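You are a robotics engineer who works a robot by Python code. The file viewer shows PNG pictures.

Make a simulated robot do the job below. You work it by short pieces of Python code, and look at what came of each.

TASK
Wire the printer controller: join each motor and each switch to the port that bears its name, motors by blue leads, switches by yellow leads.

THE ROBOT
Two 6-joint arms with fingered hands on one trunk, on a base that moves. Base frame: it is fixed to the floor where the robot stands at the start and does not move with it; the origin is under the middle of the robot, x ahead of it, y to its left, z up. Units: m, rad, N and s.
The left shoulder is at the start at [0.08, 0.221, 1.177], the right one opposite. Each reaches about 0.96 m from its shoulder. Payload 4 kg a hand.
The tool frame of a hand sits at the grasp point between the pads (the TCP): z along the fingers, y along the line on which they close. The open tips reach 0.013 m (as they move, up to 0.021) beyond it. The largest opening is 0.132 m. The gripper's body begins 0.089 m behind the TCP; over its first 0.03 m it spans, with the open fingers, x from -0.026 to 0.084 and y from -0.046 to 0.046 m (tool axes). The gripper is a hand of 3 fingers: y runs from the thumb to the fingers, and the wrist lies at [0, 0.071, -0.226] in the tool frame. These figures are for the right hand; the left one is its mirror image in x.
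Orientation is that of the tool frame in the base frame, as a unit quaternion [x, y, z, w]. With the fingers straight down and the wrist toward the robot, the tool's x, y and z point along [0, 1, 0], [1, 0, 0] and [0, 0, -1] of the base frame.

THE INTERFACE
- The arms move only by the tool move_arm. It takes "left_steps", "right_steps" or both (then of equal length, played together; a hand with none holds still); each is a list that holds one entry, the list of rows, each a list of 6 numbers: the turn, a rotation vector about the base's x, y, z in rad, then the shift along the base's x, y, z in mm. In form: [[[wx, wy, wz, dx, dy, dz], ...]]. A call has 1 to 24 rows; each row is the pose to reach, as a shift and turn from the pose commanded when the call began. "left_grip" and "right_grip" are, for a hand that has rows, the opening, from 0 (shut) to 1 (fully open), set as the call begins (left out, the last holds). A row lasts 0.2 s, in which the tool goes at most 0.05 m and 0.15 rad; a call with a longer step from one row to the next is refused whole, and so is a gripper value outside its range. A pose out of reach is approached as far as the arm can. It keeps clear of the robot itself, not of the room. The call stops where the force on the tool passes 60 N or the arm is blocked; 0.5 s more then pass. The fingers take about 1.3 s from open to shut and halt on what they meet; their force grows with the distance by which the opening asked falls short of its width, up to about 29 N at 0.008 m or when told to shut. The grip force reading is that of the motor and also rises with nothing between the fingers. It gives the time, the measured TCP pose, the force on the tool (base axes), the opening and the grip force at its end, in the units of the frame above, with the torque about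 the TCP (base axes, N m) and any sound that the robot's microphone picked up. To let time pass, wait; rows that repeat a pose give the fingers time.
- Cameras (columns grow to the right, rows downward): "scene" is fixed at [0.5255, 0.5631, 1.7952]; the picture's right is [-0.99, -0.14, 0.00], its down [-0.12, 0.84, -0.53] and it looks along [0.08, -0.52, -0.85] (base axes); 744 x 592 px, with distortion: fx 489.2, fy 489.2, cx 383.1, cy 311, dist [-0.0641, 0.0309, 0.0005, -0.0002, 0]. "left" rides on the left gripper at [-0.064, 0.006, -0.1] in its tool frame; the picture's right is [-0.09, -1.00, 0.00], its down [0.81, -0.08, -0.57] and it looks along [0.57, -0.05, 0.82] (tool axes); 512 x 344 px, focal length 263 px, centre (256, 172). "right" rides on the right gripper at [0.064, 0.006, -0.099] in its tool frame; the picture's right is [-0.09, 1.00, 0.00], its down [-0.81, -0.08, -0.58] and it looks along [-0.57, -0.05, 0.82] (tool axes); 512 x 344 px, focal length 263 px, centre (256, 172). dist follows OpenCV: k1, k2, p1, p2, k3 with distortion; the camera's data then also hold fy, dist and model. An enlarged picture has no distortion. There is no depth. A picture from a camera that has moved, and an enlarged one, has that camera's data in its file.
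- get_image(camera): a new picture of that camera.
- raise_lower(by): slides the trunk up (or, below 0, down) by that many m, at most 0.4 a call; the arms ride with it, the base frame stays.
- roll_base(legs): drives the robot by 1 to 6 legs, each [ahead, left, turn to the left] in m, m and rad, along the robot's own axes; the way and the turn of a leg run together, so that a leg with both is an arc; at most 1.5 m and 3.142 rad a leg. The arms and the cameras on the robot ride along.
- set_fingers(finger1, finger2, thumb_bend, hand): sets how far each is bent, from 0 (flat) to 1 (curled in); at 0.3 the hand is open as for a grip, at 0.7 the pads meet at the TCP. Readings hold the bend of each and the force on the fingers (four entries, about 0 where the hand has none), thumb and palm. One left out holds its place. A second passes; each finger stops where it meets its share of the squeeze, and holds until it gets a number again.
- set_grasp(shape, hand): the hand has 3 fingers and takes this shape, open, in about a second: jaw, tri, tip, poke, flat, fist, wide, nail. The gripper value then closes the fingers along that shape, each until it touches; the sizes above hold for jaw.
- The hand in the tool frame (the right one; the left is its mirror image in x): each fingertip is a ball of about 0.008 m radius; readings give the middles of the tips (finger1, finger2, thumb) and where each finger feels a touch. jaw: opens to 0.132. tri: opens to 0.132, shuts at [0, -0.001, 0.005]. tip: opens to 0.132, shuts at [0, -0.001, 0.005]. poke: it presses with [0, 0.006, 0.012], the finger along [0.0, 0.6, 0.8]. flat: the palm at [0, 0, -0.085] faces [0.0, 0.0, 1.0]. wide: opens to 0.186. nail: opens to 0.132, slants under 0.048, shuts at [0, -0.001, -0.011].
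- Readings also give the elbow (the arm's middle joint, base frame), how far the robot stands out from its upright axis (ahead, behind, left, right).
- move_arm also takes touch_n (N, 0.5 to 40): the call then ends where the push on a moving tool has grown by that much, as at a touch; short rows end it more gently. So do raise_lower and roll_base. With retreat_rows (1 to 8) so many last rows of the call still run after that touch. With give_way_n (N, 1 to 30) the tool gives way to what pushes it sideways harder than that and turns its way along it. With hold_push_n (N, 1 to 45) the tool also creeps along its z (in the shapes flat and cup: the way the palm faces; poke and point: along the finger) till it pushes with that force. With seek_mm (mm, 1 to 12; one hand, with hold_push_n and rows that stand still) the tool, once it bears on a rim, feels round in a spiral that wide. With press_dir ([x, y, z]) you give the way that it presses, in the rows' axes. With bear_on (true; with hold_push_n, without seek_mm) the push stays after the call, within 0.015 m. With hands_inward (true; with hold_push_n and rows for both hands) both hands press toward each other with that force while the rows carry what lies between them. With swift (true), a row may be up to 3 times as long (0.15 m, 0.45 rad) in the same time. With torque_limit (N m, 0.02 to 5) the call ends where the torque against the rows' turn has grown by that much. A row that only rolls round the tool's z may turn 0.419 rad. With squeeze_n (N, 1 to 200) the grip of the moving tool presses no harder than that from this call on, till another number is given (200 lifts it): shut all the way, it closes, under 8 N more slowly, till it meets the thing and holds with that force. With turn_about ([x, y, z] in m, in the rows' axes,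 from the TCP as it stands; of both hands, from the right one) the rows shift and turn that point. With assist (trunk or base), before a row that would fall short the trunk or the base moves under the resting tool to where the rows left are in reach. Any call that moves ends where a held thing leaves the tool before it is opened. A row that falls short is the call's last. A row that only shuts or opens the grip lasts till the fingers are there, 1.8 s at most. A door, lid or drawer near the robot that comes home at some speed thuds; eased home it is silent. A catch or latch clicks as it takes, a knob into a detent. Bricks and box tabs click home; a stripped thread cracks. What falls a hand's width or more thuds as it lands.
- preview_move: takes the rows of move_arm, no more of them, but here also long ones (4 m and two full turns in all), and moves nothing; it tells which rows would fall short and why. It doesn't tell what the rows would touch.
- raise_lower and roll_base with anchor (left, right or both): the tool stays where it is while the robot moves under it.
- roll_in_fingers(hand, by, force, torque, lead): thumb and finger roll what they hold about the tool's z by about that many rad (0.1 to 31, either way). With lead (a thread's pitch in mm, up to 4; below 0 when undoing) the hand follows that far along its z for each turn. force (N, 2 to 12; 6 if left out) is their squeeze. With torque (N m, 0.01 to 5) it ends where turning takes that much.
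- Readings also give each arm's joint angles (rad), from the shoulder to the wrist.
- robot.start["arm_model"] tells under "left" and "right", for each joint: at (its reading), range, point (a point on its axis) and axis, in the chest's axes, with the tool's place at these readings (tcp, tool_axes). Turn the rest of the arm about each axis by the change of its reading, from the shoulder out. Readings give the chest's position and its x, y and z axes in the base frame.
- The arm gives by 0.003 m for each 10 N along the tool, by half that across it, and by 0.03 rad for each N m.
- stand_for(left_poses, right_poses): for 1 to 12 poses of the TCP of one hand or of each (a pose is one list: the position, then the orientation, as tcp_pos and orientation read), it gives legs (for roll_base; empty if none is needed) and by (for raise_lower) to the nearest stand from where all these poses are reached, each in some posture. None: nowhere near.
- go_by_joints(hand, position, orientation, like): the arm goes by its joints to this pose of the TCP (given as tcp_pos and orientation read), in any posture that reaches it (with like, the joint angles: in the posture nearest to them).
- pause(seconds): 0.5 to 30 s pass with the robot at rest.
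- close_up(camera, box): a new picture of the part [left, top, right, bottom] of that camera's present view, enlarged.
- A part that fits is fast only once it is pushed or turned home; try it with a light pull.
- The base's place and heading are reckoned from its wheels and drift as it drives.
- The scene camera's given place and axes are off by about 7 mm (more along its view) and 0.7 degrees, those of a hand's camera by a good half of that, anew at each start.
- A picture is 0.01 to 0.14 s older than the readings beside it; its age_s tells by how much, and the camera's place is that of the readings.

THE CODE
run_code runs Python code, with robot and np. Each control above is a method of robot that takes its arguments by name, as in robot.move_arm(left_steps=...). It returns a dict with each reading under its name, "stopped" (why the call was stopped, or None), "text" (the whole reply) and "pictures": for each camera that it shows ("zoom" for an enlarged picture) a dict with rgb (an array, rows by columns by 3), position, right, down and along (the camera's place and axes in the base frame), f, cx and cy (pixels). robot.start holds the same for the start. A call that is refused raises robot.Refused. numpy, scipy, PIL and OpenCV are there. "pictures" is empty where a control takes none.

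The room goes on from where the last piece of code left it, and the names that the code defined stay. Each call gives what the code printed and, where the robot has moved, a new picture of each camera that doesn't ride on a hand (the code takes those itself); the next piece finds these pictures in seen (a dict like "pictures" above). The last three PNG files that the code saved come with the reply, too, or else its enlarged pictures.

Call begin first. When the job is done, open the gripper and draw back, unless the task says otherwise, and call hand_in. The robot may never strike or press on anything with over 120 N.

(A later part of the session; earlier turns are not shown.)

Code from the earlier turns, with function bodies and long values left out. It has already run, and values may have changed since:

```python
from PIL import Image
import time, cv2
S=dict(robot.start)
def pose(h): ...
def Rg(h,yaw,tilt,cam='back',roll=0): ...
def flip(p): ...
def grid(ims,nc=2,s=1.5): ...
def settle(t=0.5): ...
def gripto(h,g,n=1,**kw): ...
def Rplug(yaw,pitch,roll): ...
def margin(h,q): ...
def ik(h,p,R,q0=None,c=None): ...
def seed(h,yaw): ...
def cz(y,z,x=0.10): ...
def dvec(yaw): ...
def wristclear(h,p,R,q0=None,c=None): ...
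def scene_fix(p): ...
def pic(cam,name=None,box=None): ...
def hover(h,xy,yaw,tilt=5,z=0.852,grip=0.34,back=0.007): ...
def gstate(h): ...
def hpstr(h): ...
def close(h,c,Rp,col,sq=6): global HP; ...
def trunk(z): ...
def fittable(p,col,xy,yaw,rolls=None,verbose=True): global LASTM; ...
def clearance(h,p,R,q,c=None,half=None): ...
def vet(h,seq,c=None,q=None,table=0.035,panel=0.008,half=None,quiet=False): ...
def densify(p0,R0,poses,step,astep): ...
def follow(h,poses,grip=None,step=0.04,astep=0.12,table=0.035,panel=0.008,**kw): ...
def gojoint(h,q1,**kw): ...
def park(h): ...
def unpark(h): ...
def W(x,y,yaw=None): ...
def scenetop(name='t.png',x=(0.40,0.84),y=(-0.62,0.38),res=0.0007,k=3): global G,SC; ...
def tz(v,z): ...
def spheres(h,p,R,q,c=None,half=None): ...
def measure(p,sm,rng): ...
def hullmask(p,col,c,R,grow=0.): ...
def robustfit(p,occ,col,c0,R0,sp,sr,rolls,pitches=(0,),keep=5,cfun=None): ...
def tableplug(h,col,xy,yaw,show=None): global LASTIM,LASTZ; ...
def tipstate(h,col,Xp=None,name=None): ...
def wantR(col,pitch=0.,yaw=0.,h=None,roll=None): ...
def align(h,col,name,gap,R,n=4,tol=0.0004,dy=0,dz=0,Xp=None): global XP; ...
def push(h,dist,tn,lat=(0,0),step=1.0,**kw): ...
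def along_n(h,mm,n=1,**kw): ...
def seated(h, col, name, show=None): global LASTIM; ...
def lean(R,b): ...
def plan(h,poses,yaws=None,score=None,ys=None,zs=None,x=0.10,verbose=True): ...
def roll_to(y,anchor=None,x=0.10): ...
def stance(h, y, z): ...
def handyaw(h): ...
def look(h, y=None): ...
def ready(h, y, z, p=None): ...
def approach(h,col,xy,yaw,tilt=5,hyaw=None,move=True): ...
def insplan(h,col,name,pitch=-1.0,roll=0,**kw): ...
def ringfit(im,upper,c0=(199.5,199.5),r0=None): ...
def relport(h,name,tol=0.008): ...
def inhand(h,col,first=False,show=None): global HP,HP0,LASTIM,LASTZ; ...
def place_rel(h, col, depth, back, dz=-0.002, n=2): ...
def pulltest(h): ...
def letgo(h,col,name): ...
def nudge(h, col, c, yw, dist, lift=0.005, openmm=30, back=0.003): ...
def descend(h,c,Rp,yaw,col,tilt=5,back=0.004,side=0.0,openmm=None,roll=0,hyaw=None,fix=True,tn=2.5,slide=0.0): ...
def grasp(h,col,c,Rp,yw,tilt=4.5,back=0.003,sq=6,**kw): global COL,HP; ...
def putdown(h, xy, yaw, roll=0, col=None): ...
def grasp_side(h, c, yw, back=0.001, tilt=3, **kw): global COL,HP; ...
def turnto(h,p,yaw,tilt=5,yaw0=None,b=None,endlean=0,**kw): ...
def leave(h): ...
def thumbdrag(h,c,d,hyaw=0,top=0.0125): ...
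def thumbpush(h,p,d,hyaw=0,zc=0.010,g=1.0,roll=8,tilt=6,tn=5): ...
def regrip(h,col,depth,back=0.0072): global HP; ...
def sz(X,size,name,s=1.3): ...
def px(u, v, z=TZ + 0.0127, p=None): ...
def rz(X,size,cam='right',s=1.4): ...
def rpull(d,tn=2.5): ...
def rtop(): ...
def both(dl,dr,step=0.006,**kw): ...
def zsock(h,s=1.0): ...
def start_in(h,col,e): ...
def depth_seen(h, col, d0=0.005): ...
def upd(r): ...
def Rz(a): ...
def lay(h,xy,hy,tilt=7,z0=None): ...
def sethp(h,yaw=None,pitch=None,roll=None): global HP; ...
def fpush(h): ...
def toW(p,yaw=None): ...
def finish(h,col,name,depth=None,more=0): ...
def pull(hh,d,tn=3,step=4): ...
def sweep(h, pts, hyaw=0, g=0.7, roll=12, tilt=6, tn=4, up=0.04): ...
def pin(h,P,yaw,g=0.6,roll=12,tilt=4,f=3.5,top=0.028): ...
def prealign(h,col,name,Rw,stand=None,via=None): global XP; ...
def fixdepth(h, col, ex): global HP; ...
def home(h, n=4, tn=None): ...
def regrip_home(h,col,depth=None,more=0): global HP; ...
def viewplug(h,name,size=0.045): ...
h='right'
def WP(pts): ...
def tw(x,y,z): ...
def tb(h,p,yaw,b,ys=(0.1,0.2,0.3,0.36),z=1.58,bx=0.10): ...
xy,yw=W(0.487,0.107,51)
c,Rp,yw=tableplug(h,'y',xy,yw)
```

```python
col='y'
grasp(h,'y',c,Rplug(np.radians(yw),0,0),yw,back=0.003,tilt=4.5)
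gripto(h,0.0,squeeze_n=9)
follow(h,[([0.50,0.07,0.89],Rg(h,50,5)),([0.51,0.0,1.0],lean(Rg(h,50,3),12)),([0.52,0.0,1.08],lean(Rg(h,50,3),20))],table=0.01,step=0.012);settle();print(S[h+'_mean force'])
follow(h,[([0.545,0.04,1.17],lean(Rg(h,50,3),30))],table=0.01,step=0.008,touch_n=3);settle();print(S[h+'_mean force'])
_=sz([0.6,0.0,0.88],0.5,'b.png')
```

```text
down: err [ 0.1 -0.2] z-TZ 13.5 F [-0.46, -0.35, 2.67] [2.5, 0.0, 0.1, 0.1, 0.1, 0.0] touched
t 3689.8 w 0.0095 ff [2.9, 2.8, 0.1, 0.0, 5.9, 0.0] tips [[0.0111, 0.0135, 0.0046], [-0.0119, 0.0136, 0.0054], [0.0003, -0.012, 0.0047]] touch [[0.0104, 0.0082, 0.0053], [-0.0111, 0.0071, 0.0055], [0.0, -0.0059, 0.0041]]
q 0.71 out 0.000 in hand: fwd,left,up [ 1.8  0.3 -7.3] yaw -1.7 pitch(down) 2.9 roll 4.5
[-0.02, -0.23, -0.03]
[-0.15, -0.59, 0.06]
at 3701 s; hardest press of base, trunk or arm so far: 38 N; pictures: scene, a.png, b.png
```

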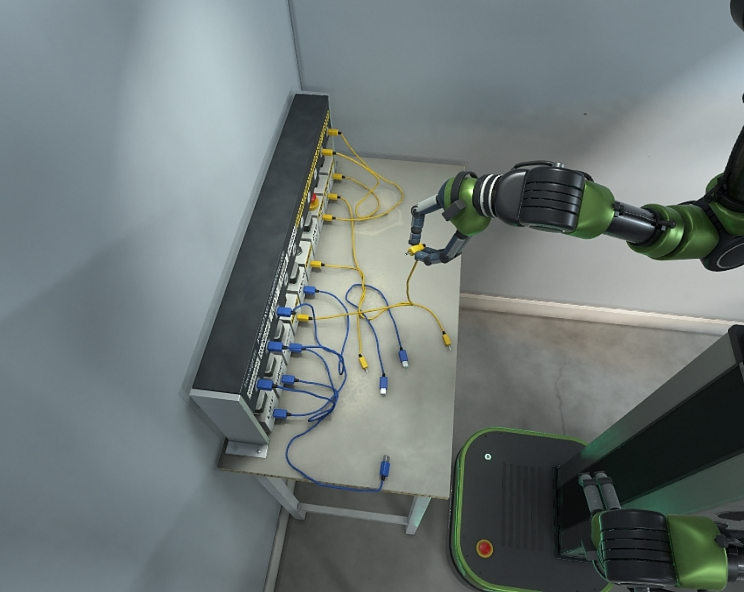

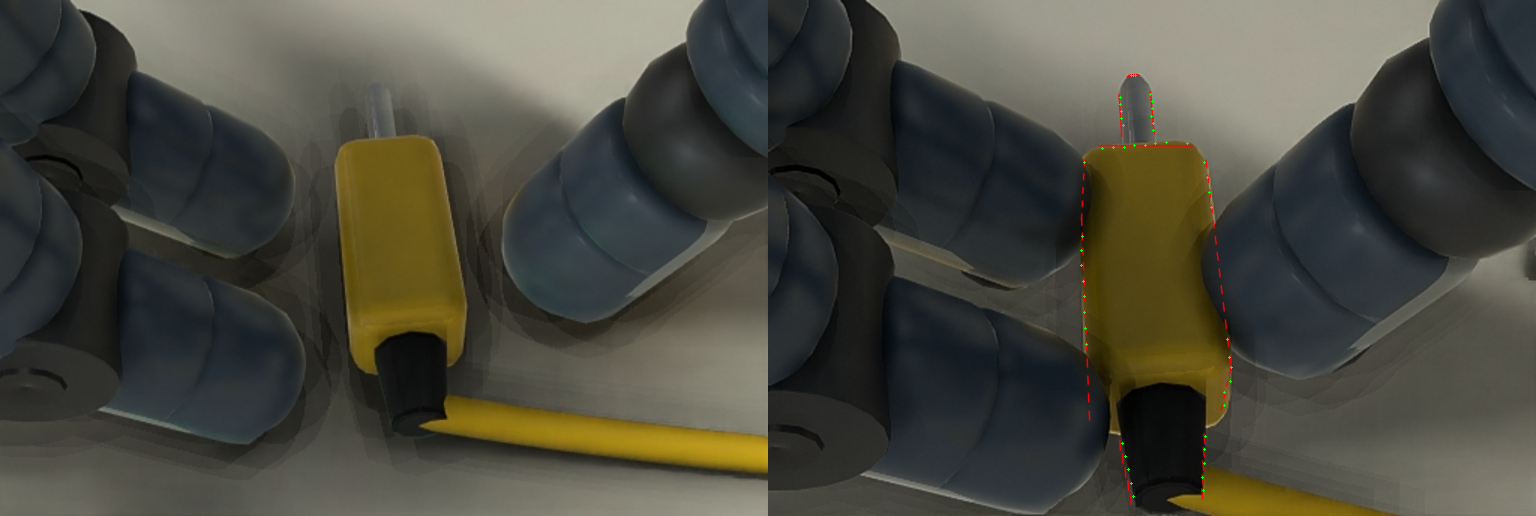

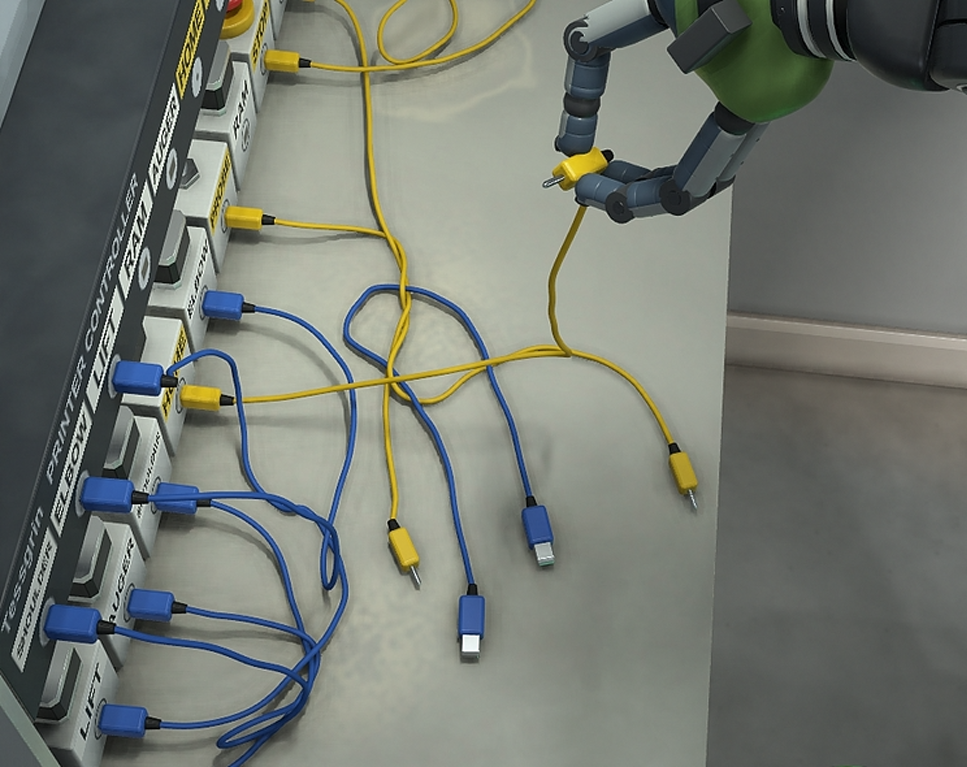

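```python
follow(h,[([0.57,0.17,1.17],lean(Rg(h,55,3),28)),([0.64,0.32,1.11],lean(Rg(h,65,3),20))],table=0.01,step=0.01);settle();print(S[h+'_mean force'])
a=sz([0.62,0.15,0.86],0.45,None,1.0)
follow(h,[([0.62,0.38,0.99],lean(Rg(h,75,3),10))],table=0.01,step=0.01);settle();print(S[h+'_mean force'])
follow(h,[([0.52,0.33,0.90],lean(Rg(h,80,3),3))],table=0.01,step=0.01);settle();print(S[h+'_mean force'])
b=sz([0.62,0.15,0.86],0.45,None,1.0);Image.fromarray(np.hstack([a,b])).save('b.png')
```

```text
[0.26, 0.05, -0.51]
[0.18, 0.16, -0.16]
[0.23, -0.19, 0.01]
at 3717 s; hardest press of base, trunk or arm so far: 38 N; pictures: scene, b.png
```

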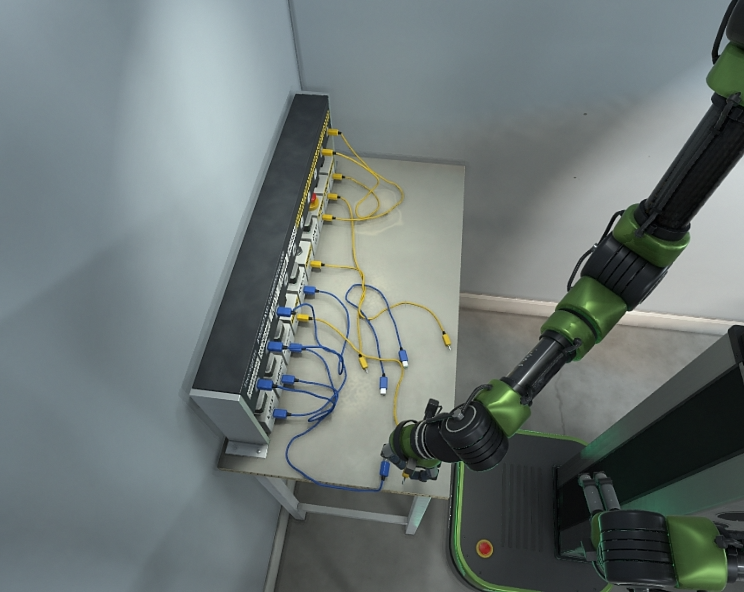

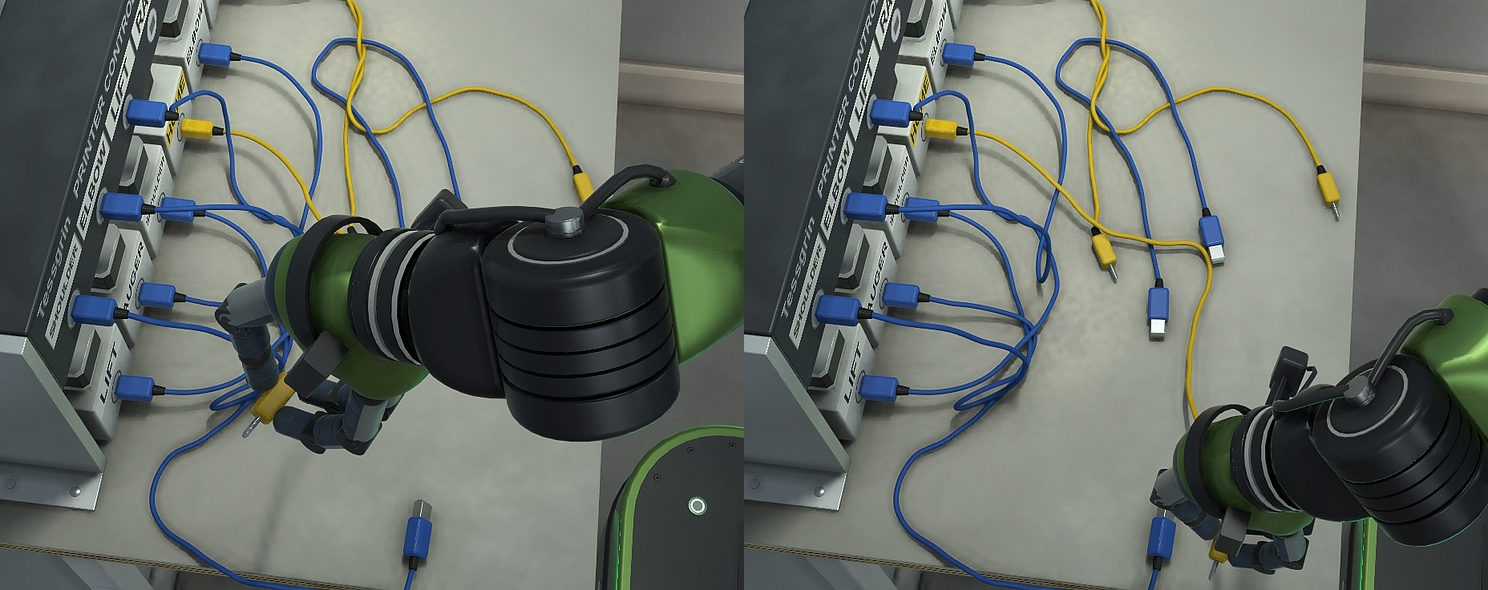

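```python
follow(h,[([0.56,0.30,1.05],lean(Rg(h,75,3),12)),([0.62,0.30,1.17],lean(Rg(h,70,3),22))],table=0.01,step=0.012);settle();print(S[h+'_mean force'])
stance(h,0.33,1.58)
follow(h,[([0.66,0.37,1.12],lean(Rg(h,80,3),15))],table=0.01,step=0.008,touch_n=2.8);settle();print(S[h+'_mean force'])
follow(h,[([0.66,0.44,1.02],lean(Rg(h,90,3),8)),([0.64,0.48,0.90],Rg(h,95,3))],table=0.01,step=0.008,touch_n=2.8);settle();print(S[h+'_mean force'])
_=sz([0.62,0.2,0.84],0.45,'b.png')
```

```text
[0.1, -0.26, -0.5]
[-0.13, 0.2, 0.21]
[0.42, -0.33, -0.7]
at 3744 s; hardest press of base, trunk or arm so far: 38 N; pictures: scene, b.png
```

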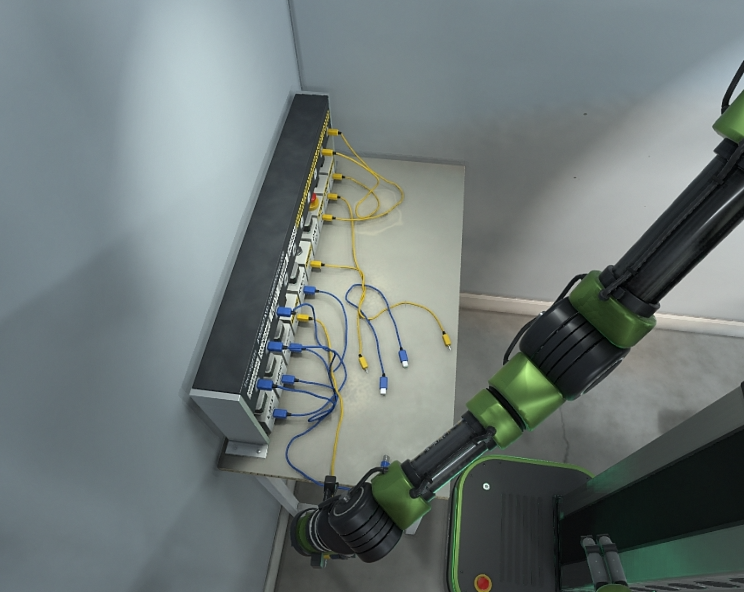

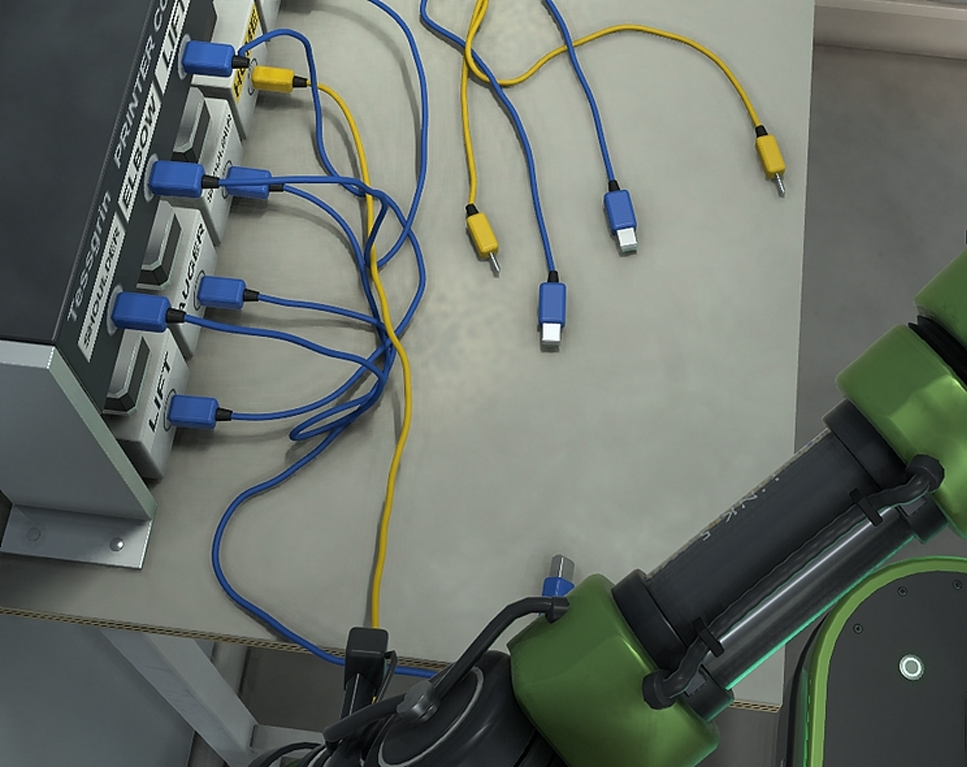

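```python
follow(h,[([0.60,0.45,0.95],Rg(h,95,5)),([0.50,0.36,0.96],Rg(h,98,5)),([0.45,0.25,0.90],Rg(h,98,5))],table=0.01,step=0.01);settle();print(S[h+'_mean force'])
c,Rp,yw=putdown(h,W(0.472,0.245),97,col='y')
follow(h,[([0.48,0.22,0.93],Rg(h,90,5))]);turnto(h,[0.50,-0.15,0.97],20,5,endlean=12)
scenetop('top.png',x=(0.40,0.84),y=(-0.30,0.38),res=0.0005)
```

```text
[0.1, 0.2, -0.45]
table fit q 0.55 out 0.000 [0.4834 0.2438 0.8093] yaw,pitch(down),roll [ 94.7   0.3 -10.3]
at 3770 s; hardest press of base, trunk or arm so far: 38 N; pictures: scene, top.png
```

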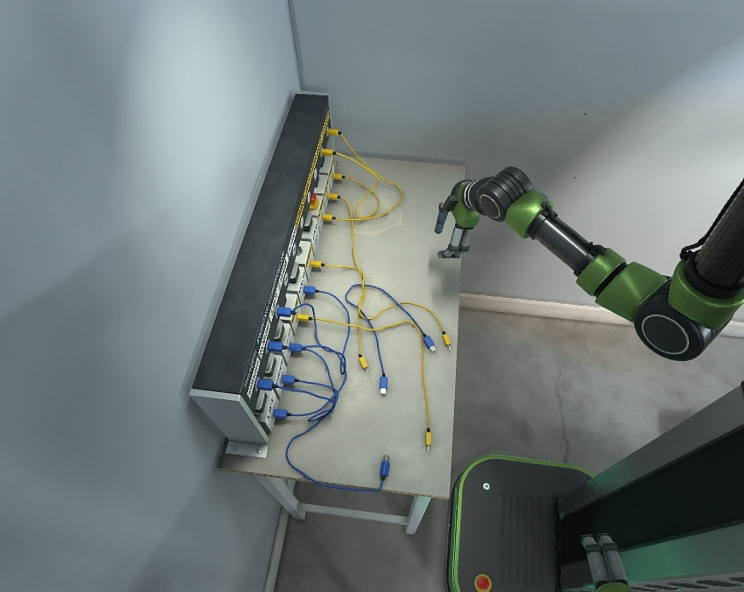

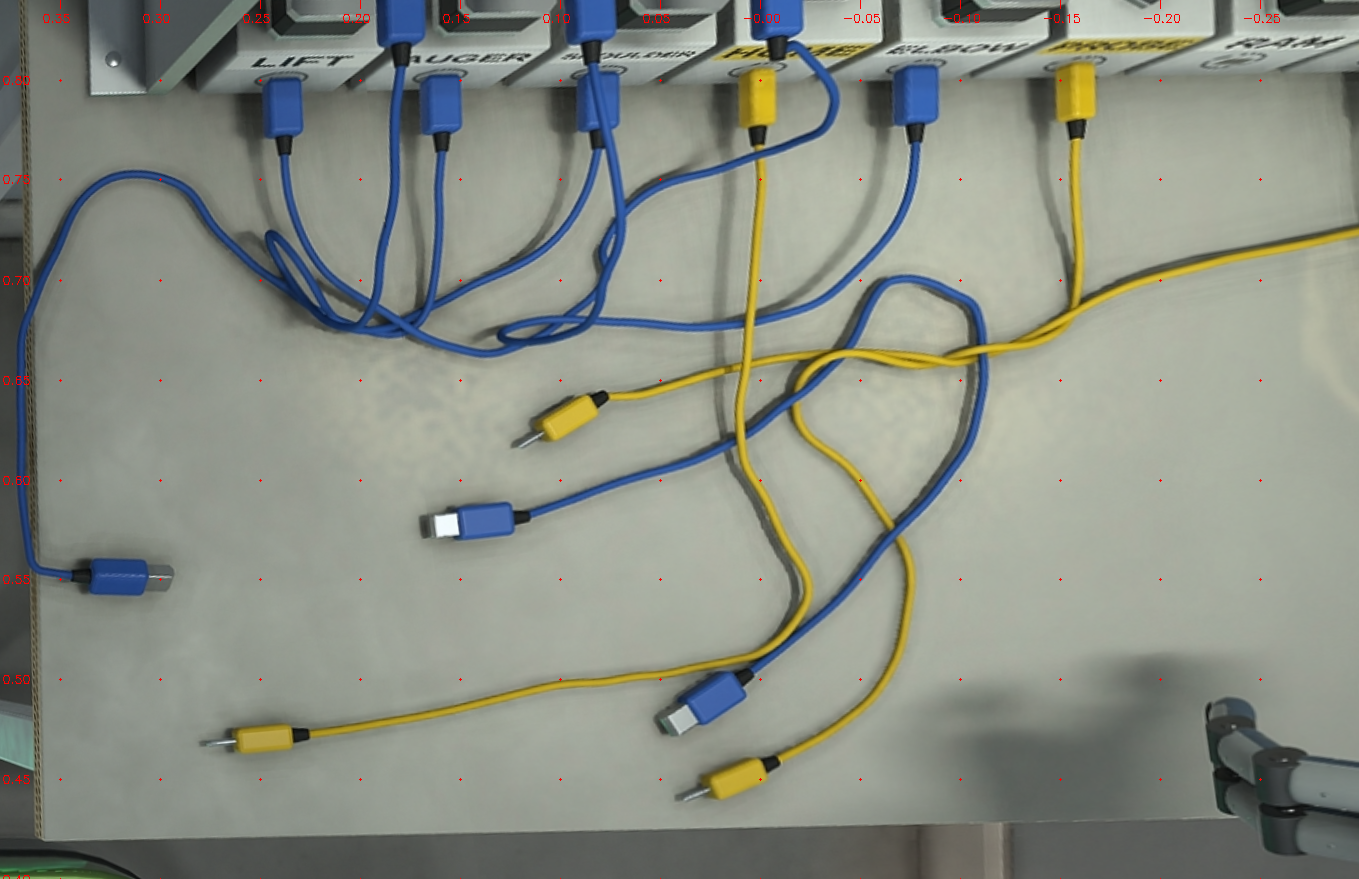

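```python
follow(h,[([0.50,0.12,0.91],Rg(h,0,6))])
sweep(h,WP([(0.482,0.082,0.0095),(0.52,0.07,0.0095),(0.555,0.055,0.0095),(0.55,0.055,0.013)]),hyaw=0,g=0.6)
turnto(h,[0.50,-0.15,0.97],0,5,endlean=12)
scenetop('top.png',x=(0.40,0.74),y=(-0.20,0.30),res=0.0004)
```

```text
thumb [492.4  79.    7.9] [-0.16, 0.45, 0.22] 
thumb [531.4  65.6   9.9] [0.1, 0.08, -0.41] 
thumb [564.   49.8   9.1] [-0.75, 0.0, 0.81] 
thumb [561.   49.4  12.9] [-0.1, -0.32, -0.05]
at 3795 s; hardest press of base, trunk or arm so far: 38 N; pictures: scene, top.png
```

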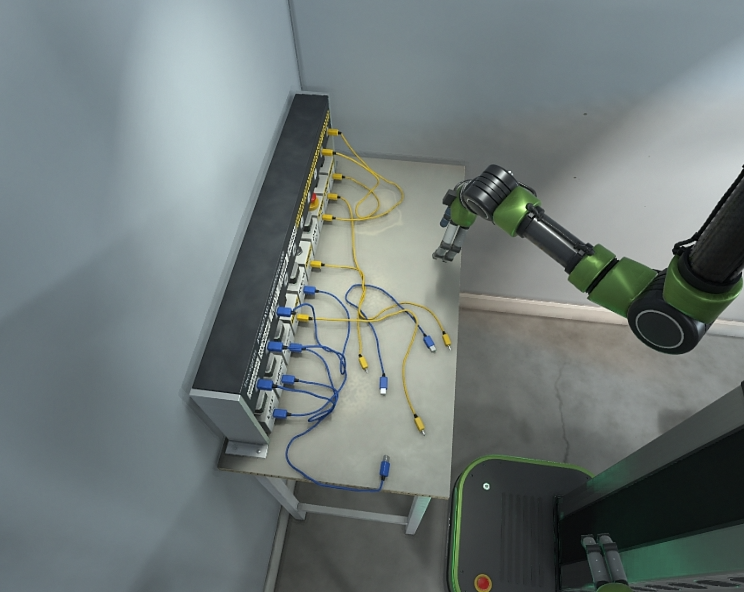

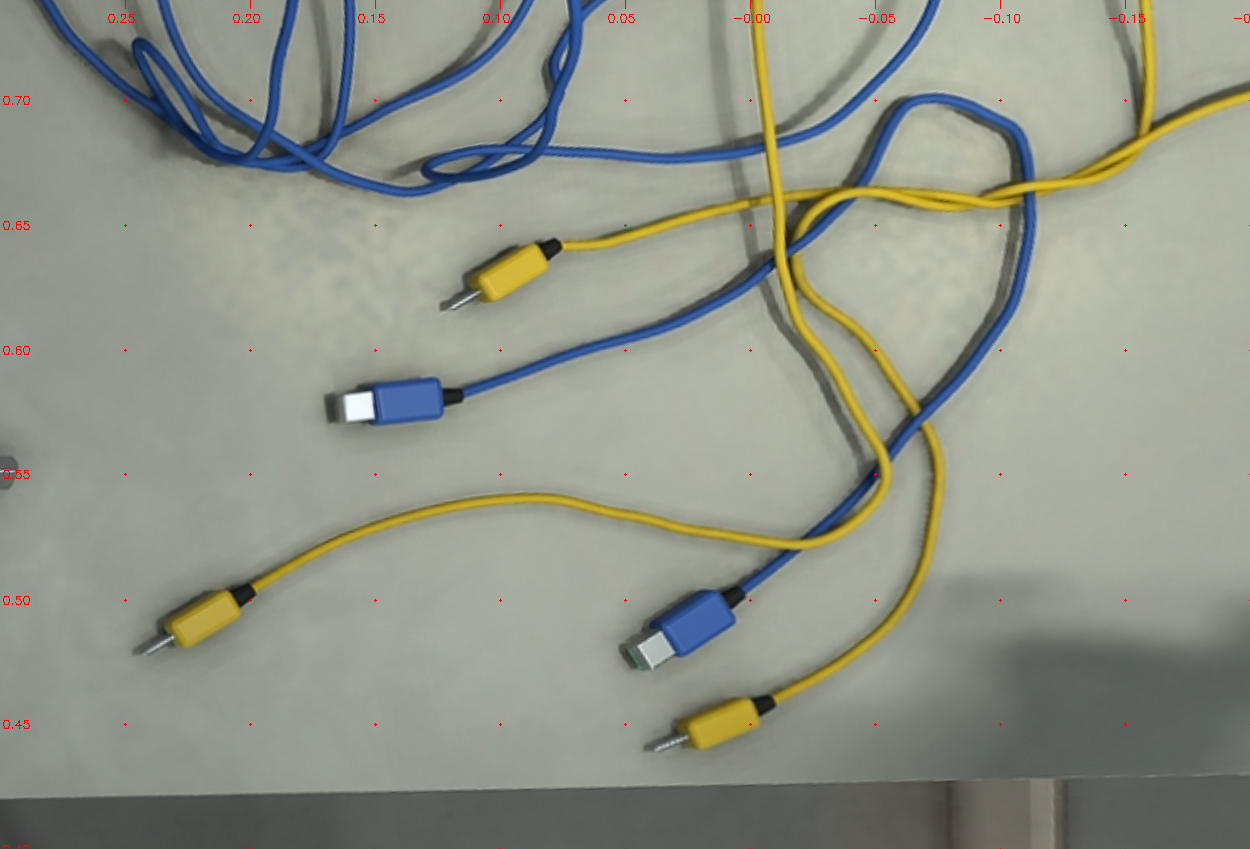

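```python
roll_to(0.26,h)
follow(h,[([0.62,-0.12,1.03],Rg(h,0,28))],grip=1.0);look(h);gripto(h,0.36)
xy,yw=W(0.491,0.023,-238)
turnto(h,tw(0.52,-0.2,0.94),-100,5,endlean=25);turnto(h,np.r_[xy,0.90],yw,5)
follow(h,[(np.r_[xy,0.855]-0.003*dvec(yw),Rg(h,yw,5))],table=0.02,panel=0.003);settle()
c,Rp,yw=tableplug(h,'b',xy,yw);yw-=360*(yw>0)
Image.fromarray(grid([cv2.resize(flip(pic(h))['rgb'],None,fx=1.5,fy=1.5),LASTIM],2,1)).save('a.png')
```

```text
loc 6 ports; d [0.0005 0.0011 0.0002 0.0011 0.0003 0.0006 0.0016] med res mm 0.012
table fit q 0.73 out 0.000 [0.5051 0.0184 0.8093] yaw,pitch(down),roll [124.    2.5   2.4]
at 3815 s; hardest press of base, trunk or arm so far: 38 N; pictures: scene, a.png
```

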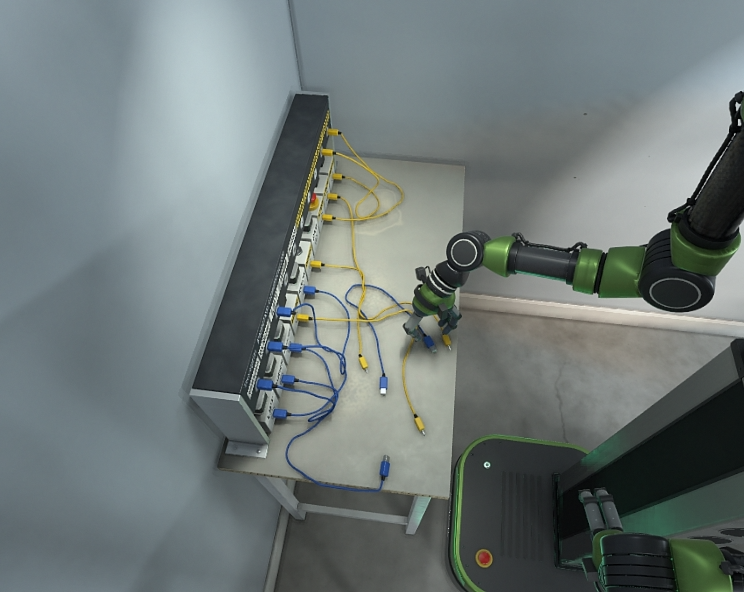

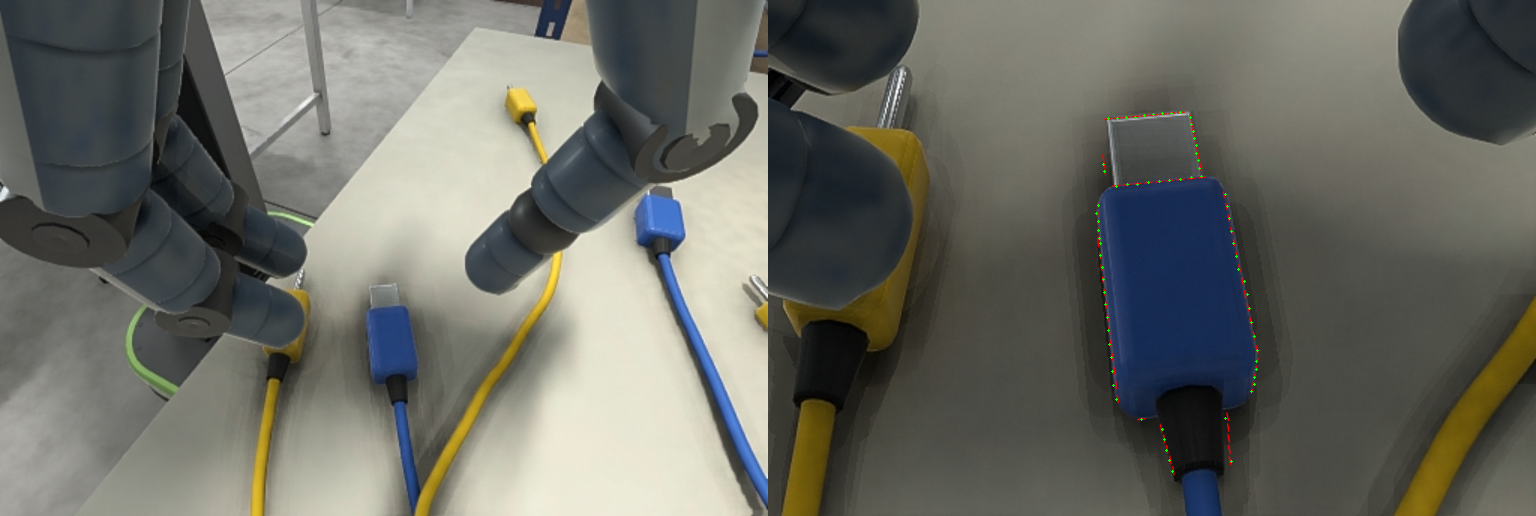

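```python
col='b'
r=upd(robot.raise_lower(by=-0.02,anchor=h));settle()
grasp(h,'b',c,Rplug(np.radians(yw),0,0),yw,back=0.004,tilt=5.5,openmm=24,side=-0.0012)
```

```text
down: err [0.9 0.9] z-TZ 13.8 F [0.06, 0.08, 1.24] [1.3, 0.0, 0.1, 0.0, 0.1, 0.1] touched
t 3834.2 w 0.0133 ff [1.9, 2.2, 0.0, 0.0, 4.2, 0.0] tips [[0.0125, 0.0147, 0.0052], [-0.0116, 0.0144, 0.0057], [-0.0002, -0.0155, 0.0043]] touch [[0.009, 0.0088, 0.0058], [-0.0114, 0.008, 0.0054], [-0.0001, -0.008, 0.0043]]
q 0.66 out 0.001 in hand: fwd,left,up [ 2.7 -1.  -7.4] yaw -5.7 pitch(down) 6.0 roll -4.3
at 3834 s; hardest press of base, trunk or arm so far: 38 N; pictures: scene, a.png
```

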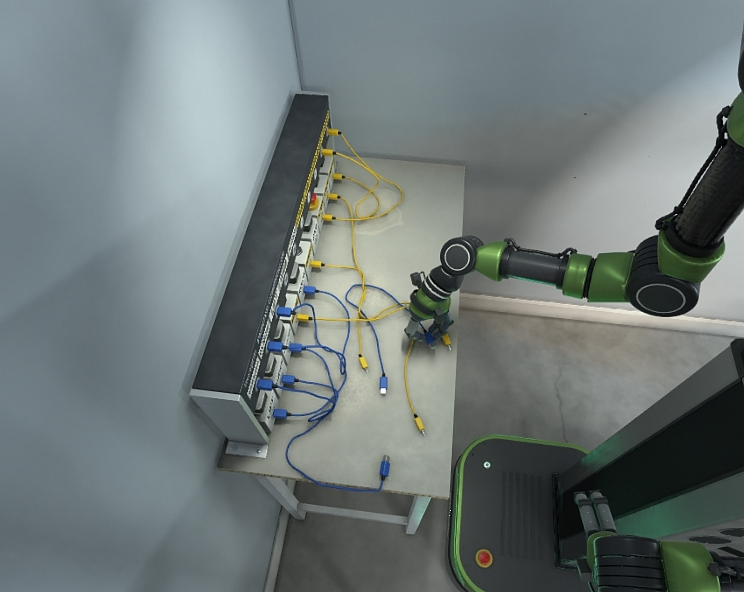

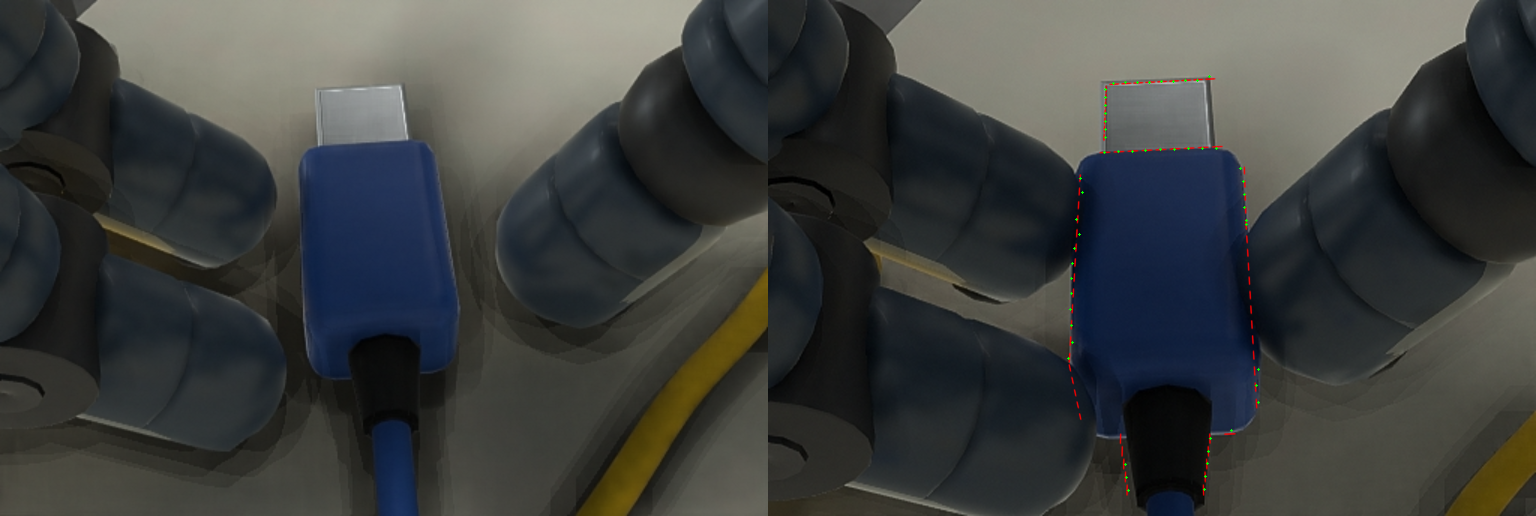

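```python
gripto(h,0.0,squeeze_n=8);stance(h,0.26,1.58)
turnto(h,tw(0.475,-0.01,0.845),-225,5,table=0.012,step=0.008,astep=0.06)
turnto(h,tw(0.46,-0.10,0.855),-185,5,table=0.012,step=0.008,astep=0.06);settle();print(S[h+'_mean force'])
turnto(h,tw(0.50,-0.21,0.86),-130,5,table=0.012,step=0.01,astep=0.08,endlean=8);settle();print(S[h+'_mean force'])
_=sz([0.58,-0.05,0.82],0.4,'b.png')
```

```text
[-0.47, 0.17, 0.04]
[-0.23, -0.13, -0.42]
at 3847 s; hardest press of base, trunk or arm so far: 38 N; pictures: scene, b.png
```

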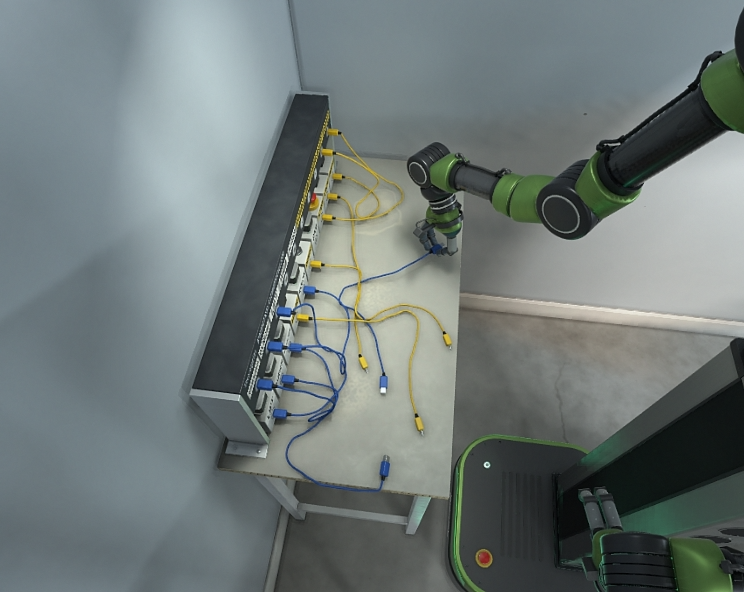

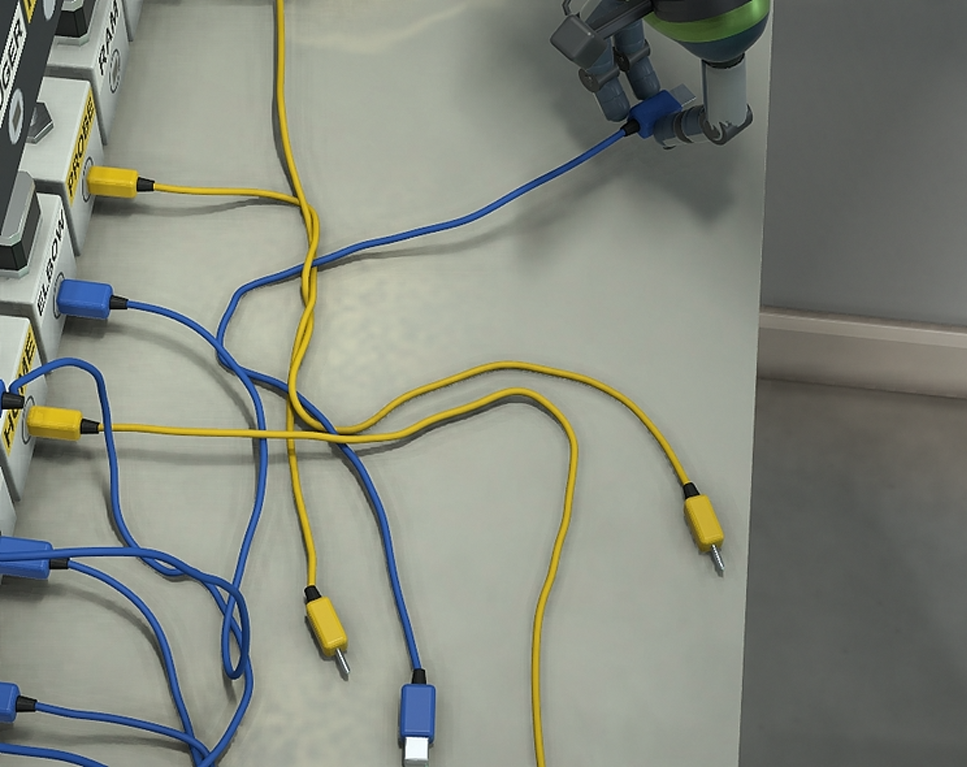

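```python
turnto(h,tw(0.60,-0.25,0.87),-65,5,table=0.012,step=0.01,astep=0.08)
turnto(h,tw(0.68,-0.235,0.87),0,7,table=0.012,step=0.01,astep=0.08);settle();print(S[h+'_mean force'])
inhand(h,col,show='a.png')
name='lRAM';Rw,y,z=insplan(h,col,name,pitch=2.0,roll=0)
_=sz([0.665,-0.05,0.81],0.14,'b.png',1.5)
```

```text
[-0.21, 0.01, -0.03]
q 0.65 out 0.002 in hand: fwd,left,up [ 2.6 -1.3 -7.2] yaw -6.5 pitch(down) 3.7 roll -2.3
stance y 0.26 z 1.38 margin 0.41 [ 0.34  0.75  0.    0.71 -0.61 -1.12 -1.83]
{'e': np.float64(0.0), 'm': np.float64(0.41), 'wrist': np.float64(0.0074), 'wz': np.float64(1.059), 'palm': np.float64(0.0069), 'q': array([ 0.34,  0.75,  0.  ,  0.71, -0.61, -1.12, -1.83])}
at 3860 s; hardest press of base, trunk or arm so far: 38 N; pictures: scene, a.png, b.png
```

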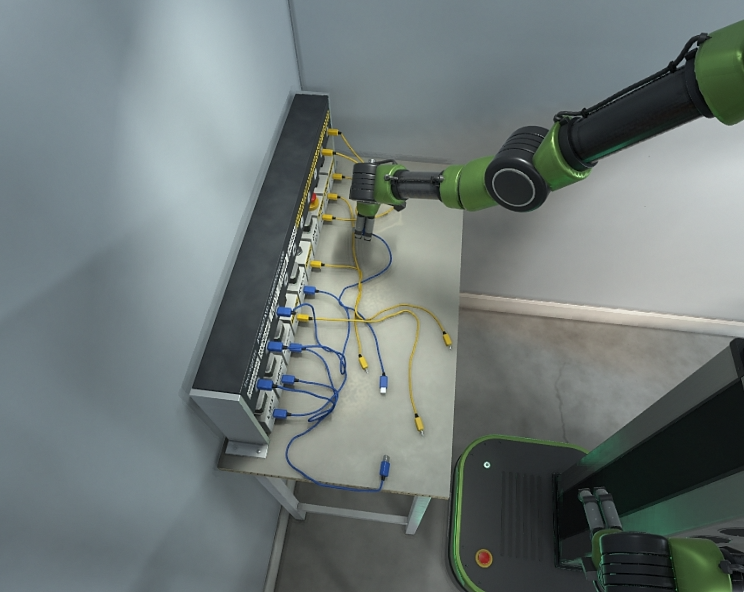

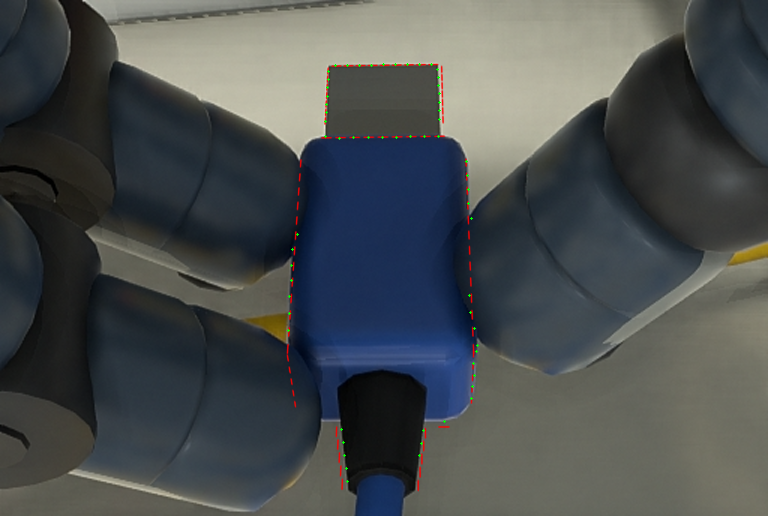

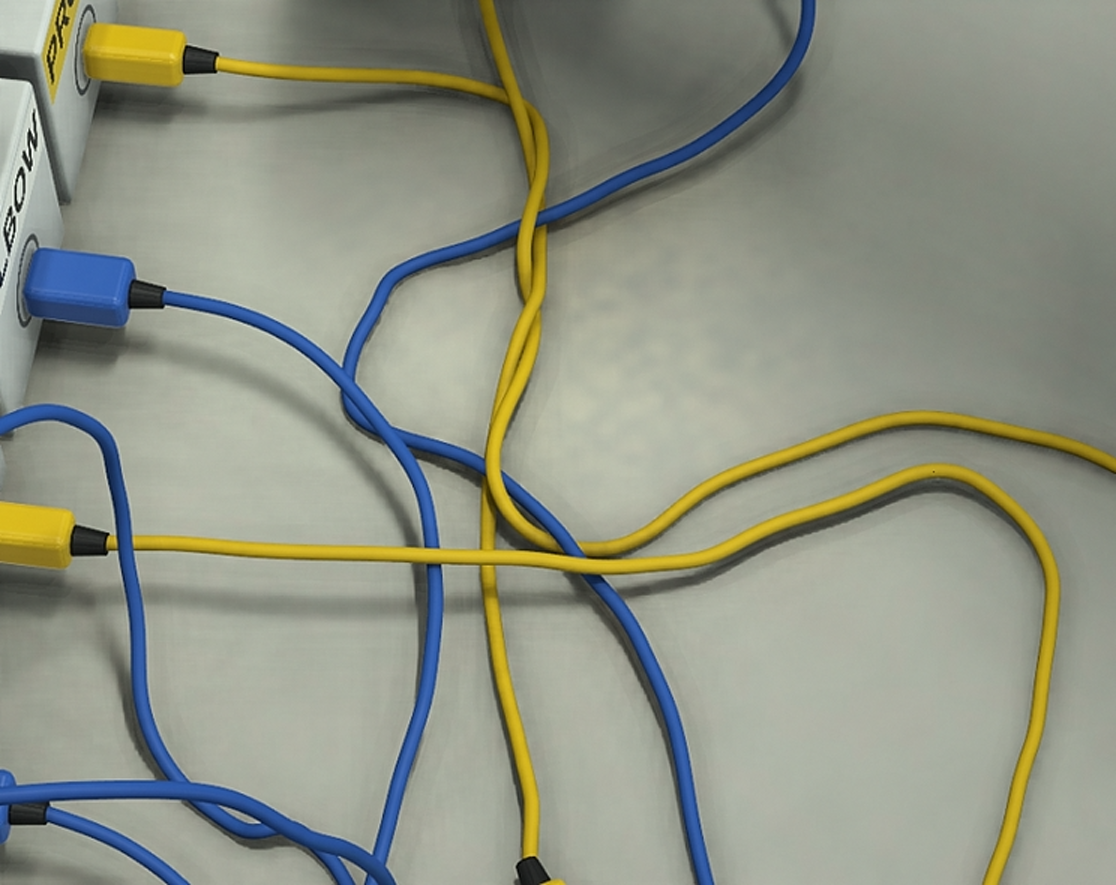

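```python
Rw,y,z=insplan(h,col,name,pitch=2.2,roll=0,ys=[0.15])
stance(h,y,1.48)
e,Rw=prealign(h,col,name,Rw,stand=(y,z))
print(wristclear(h,*pose(h)))
Image.fromarray(grid([cv2.resize(flip(pic(h))['rgb'],None,fx=1.5,fy=1.5),zsock(h,1.5)],2,1)).save('a.png');Image.fromarray(LASTIM).save('b.png')
```

```text
stance y 0.15 z 1.42 margin 0.47 [ 0.16  0.65  0.    0.77 -0.66 -1.19 -1.65]
{'e': np.float64(0.0001), 'm': np.float64(0.47), 'wrist': np.float64(0.0148), 'wz': np.float64(1.059), 'palm': np.float64(0.0074), 'q': array([ 0.16,  0.65,  0.  ,  0.77, -0.66, -1.19, -1.65])}
loc 1 ports; d [ 0.002  -0.0007  0.0002  0.0001  0.      0.     -0.    ] med res mm 0.0
q 0.63 out 0.002 in hand: fwd,left,up [ 3.2 -1.3 -7.2] yaw -7.0 pitch(down) 4.0 roll -2.6
q 0.68 out 0.001 in hand: fwd,left,up [ 2.8 -1.2 -7.2] yaw -6.5 pitch(down) 3.3 roll -2.2
  seen [ 0.5 -1.   0.5] tip rel [-16.4   2.4  -0.6] ypr [ 0.4 -2.7  0.2]
  seen [ 1.1 -0.4  1.6] tip rel [-9.8  0.1 -1.4] ypr [ 0.5 -2.   0. ]
q 0.70 out 0.001 in hand: fwd,left,up [ 3.1 -1.3 -7.4] yaw -6.6 pitch(down) 3.6 roll -2.5
  seen [ 1.1 -0.4  1.6] tip rel [-9.5  0.  -1.7] ypr [ 0.3 -1.7 -0.3]
  seen [1.2 0.6 1.8] tip rel [-10.7  -0.2  -0.2] ypr [-0.3 -2.3 -0.1]
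{'e': np.float64(0.0), 'm': np.float64(0.73), 'wrist': np.float64(0.0323), 'wz': np.float64(1.061), 'palm': np.float64(0.0283), 'q': array([ 0.17,  0.51,  0.  ,  1.03, -0.64, -1.28, -1.72])}
at 3875 s; hardest press of base, trunk or arm so far: 38 N; pictures: scene, a.png, b.png
```

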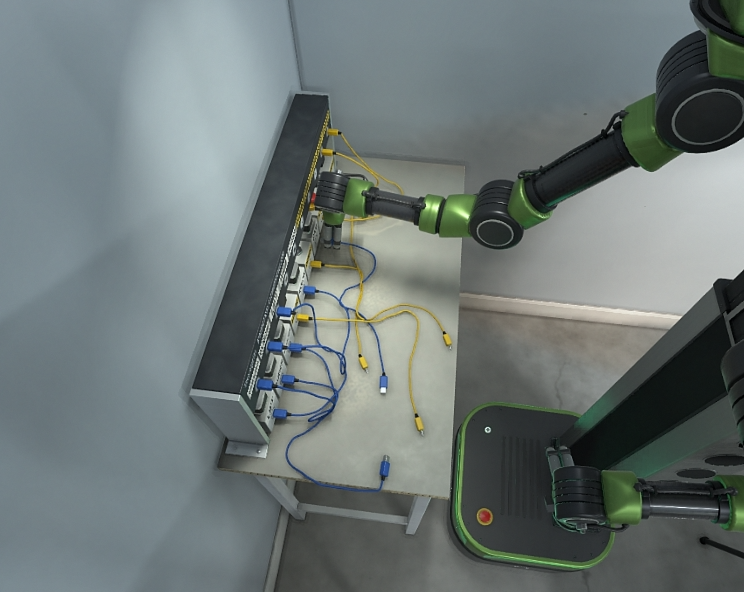

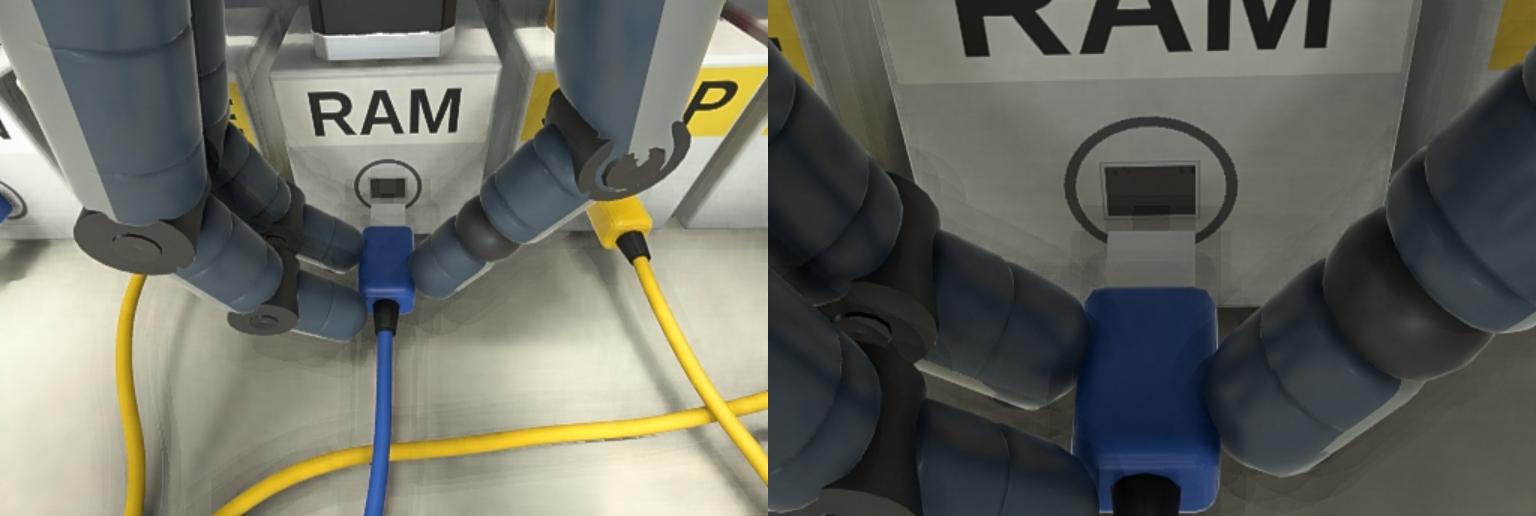

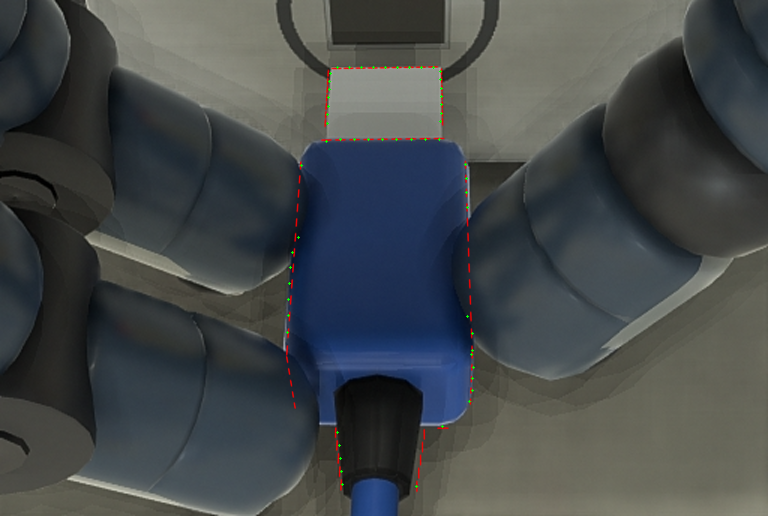

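```python
r,e=push(h,19,4,lat=-e[1:]*700)
print(e,depth_seen(h,col),wristclear(h,*pose(h)))
Image.fromarray(zsock(h,1.5)).save('a.png')
```

```text
push stop [] tip [ 5.1 -0.8 -0.7] F [-0.15, -0.11, -0.18] ff [3.1, 2.9, 0.0, 0.0, 5.6, 0.0] w 0.0135 touch [[0.0073, 0.0102, 0.0048], [-0.0116, 0.0076, 0.005], [-0.0008, -0.0077, 0.0045]]
[ 0.0051 -0.0008 -0.0007] (np.int64(6), 0.0027500000000000003) {'e': np.float64(0.0), 'm': np.float64(0.63), 'wrist': np.float64(0.017), 'wz': np.float64(1.061), 'palm': np.float64(0.0118), 'q': array([ 0.17,  0.57,  0.  ,  0.93, -0.64, -1.25, -1.7 ])}
at 3880 s; hardest press of base, trunk or arm so far: 38 N; pictures: scene, a.png
```

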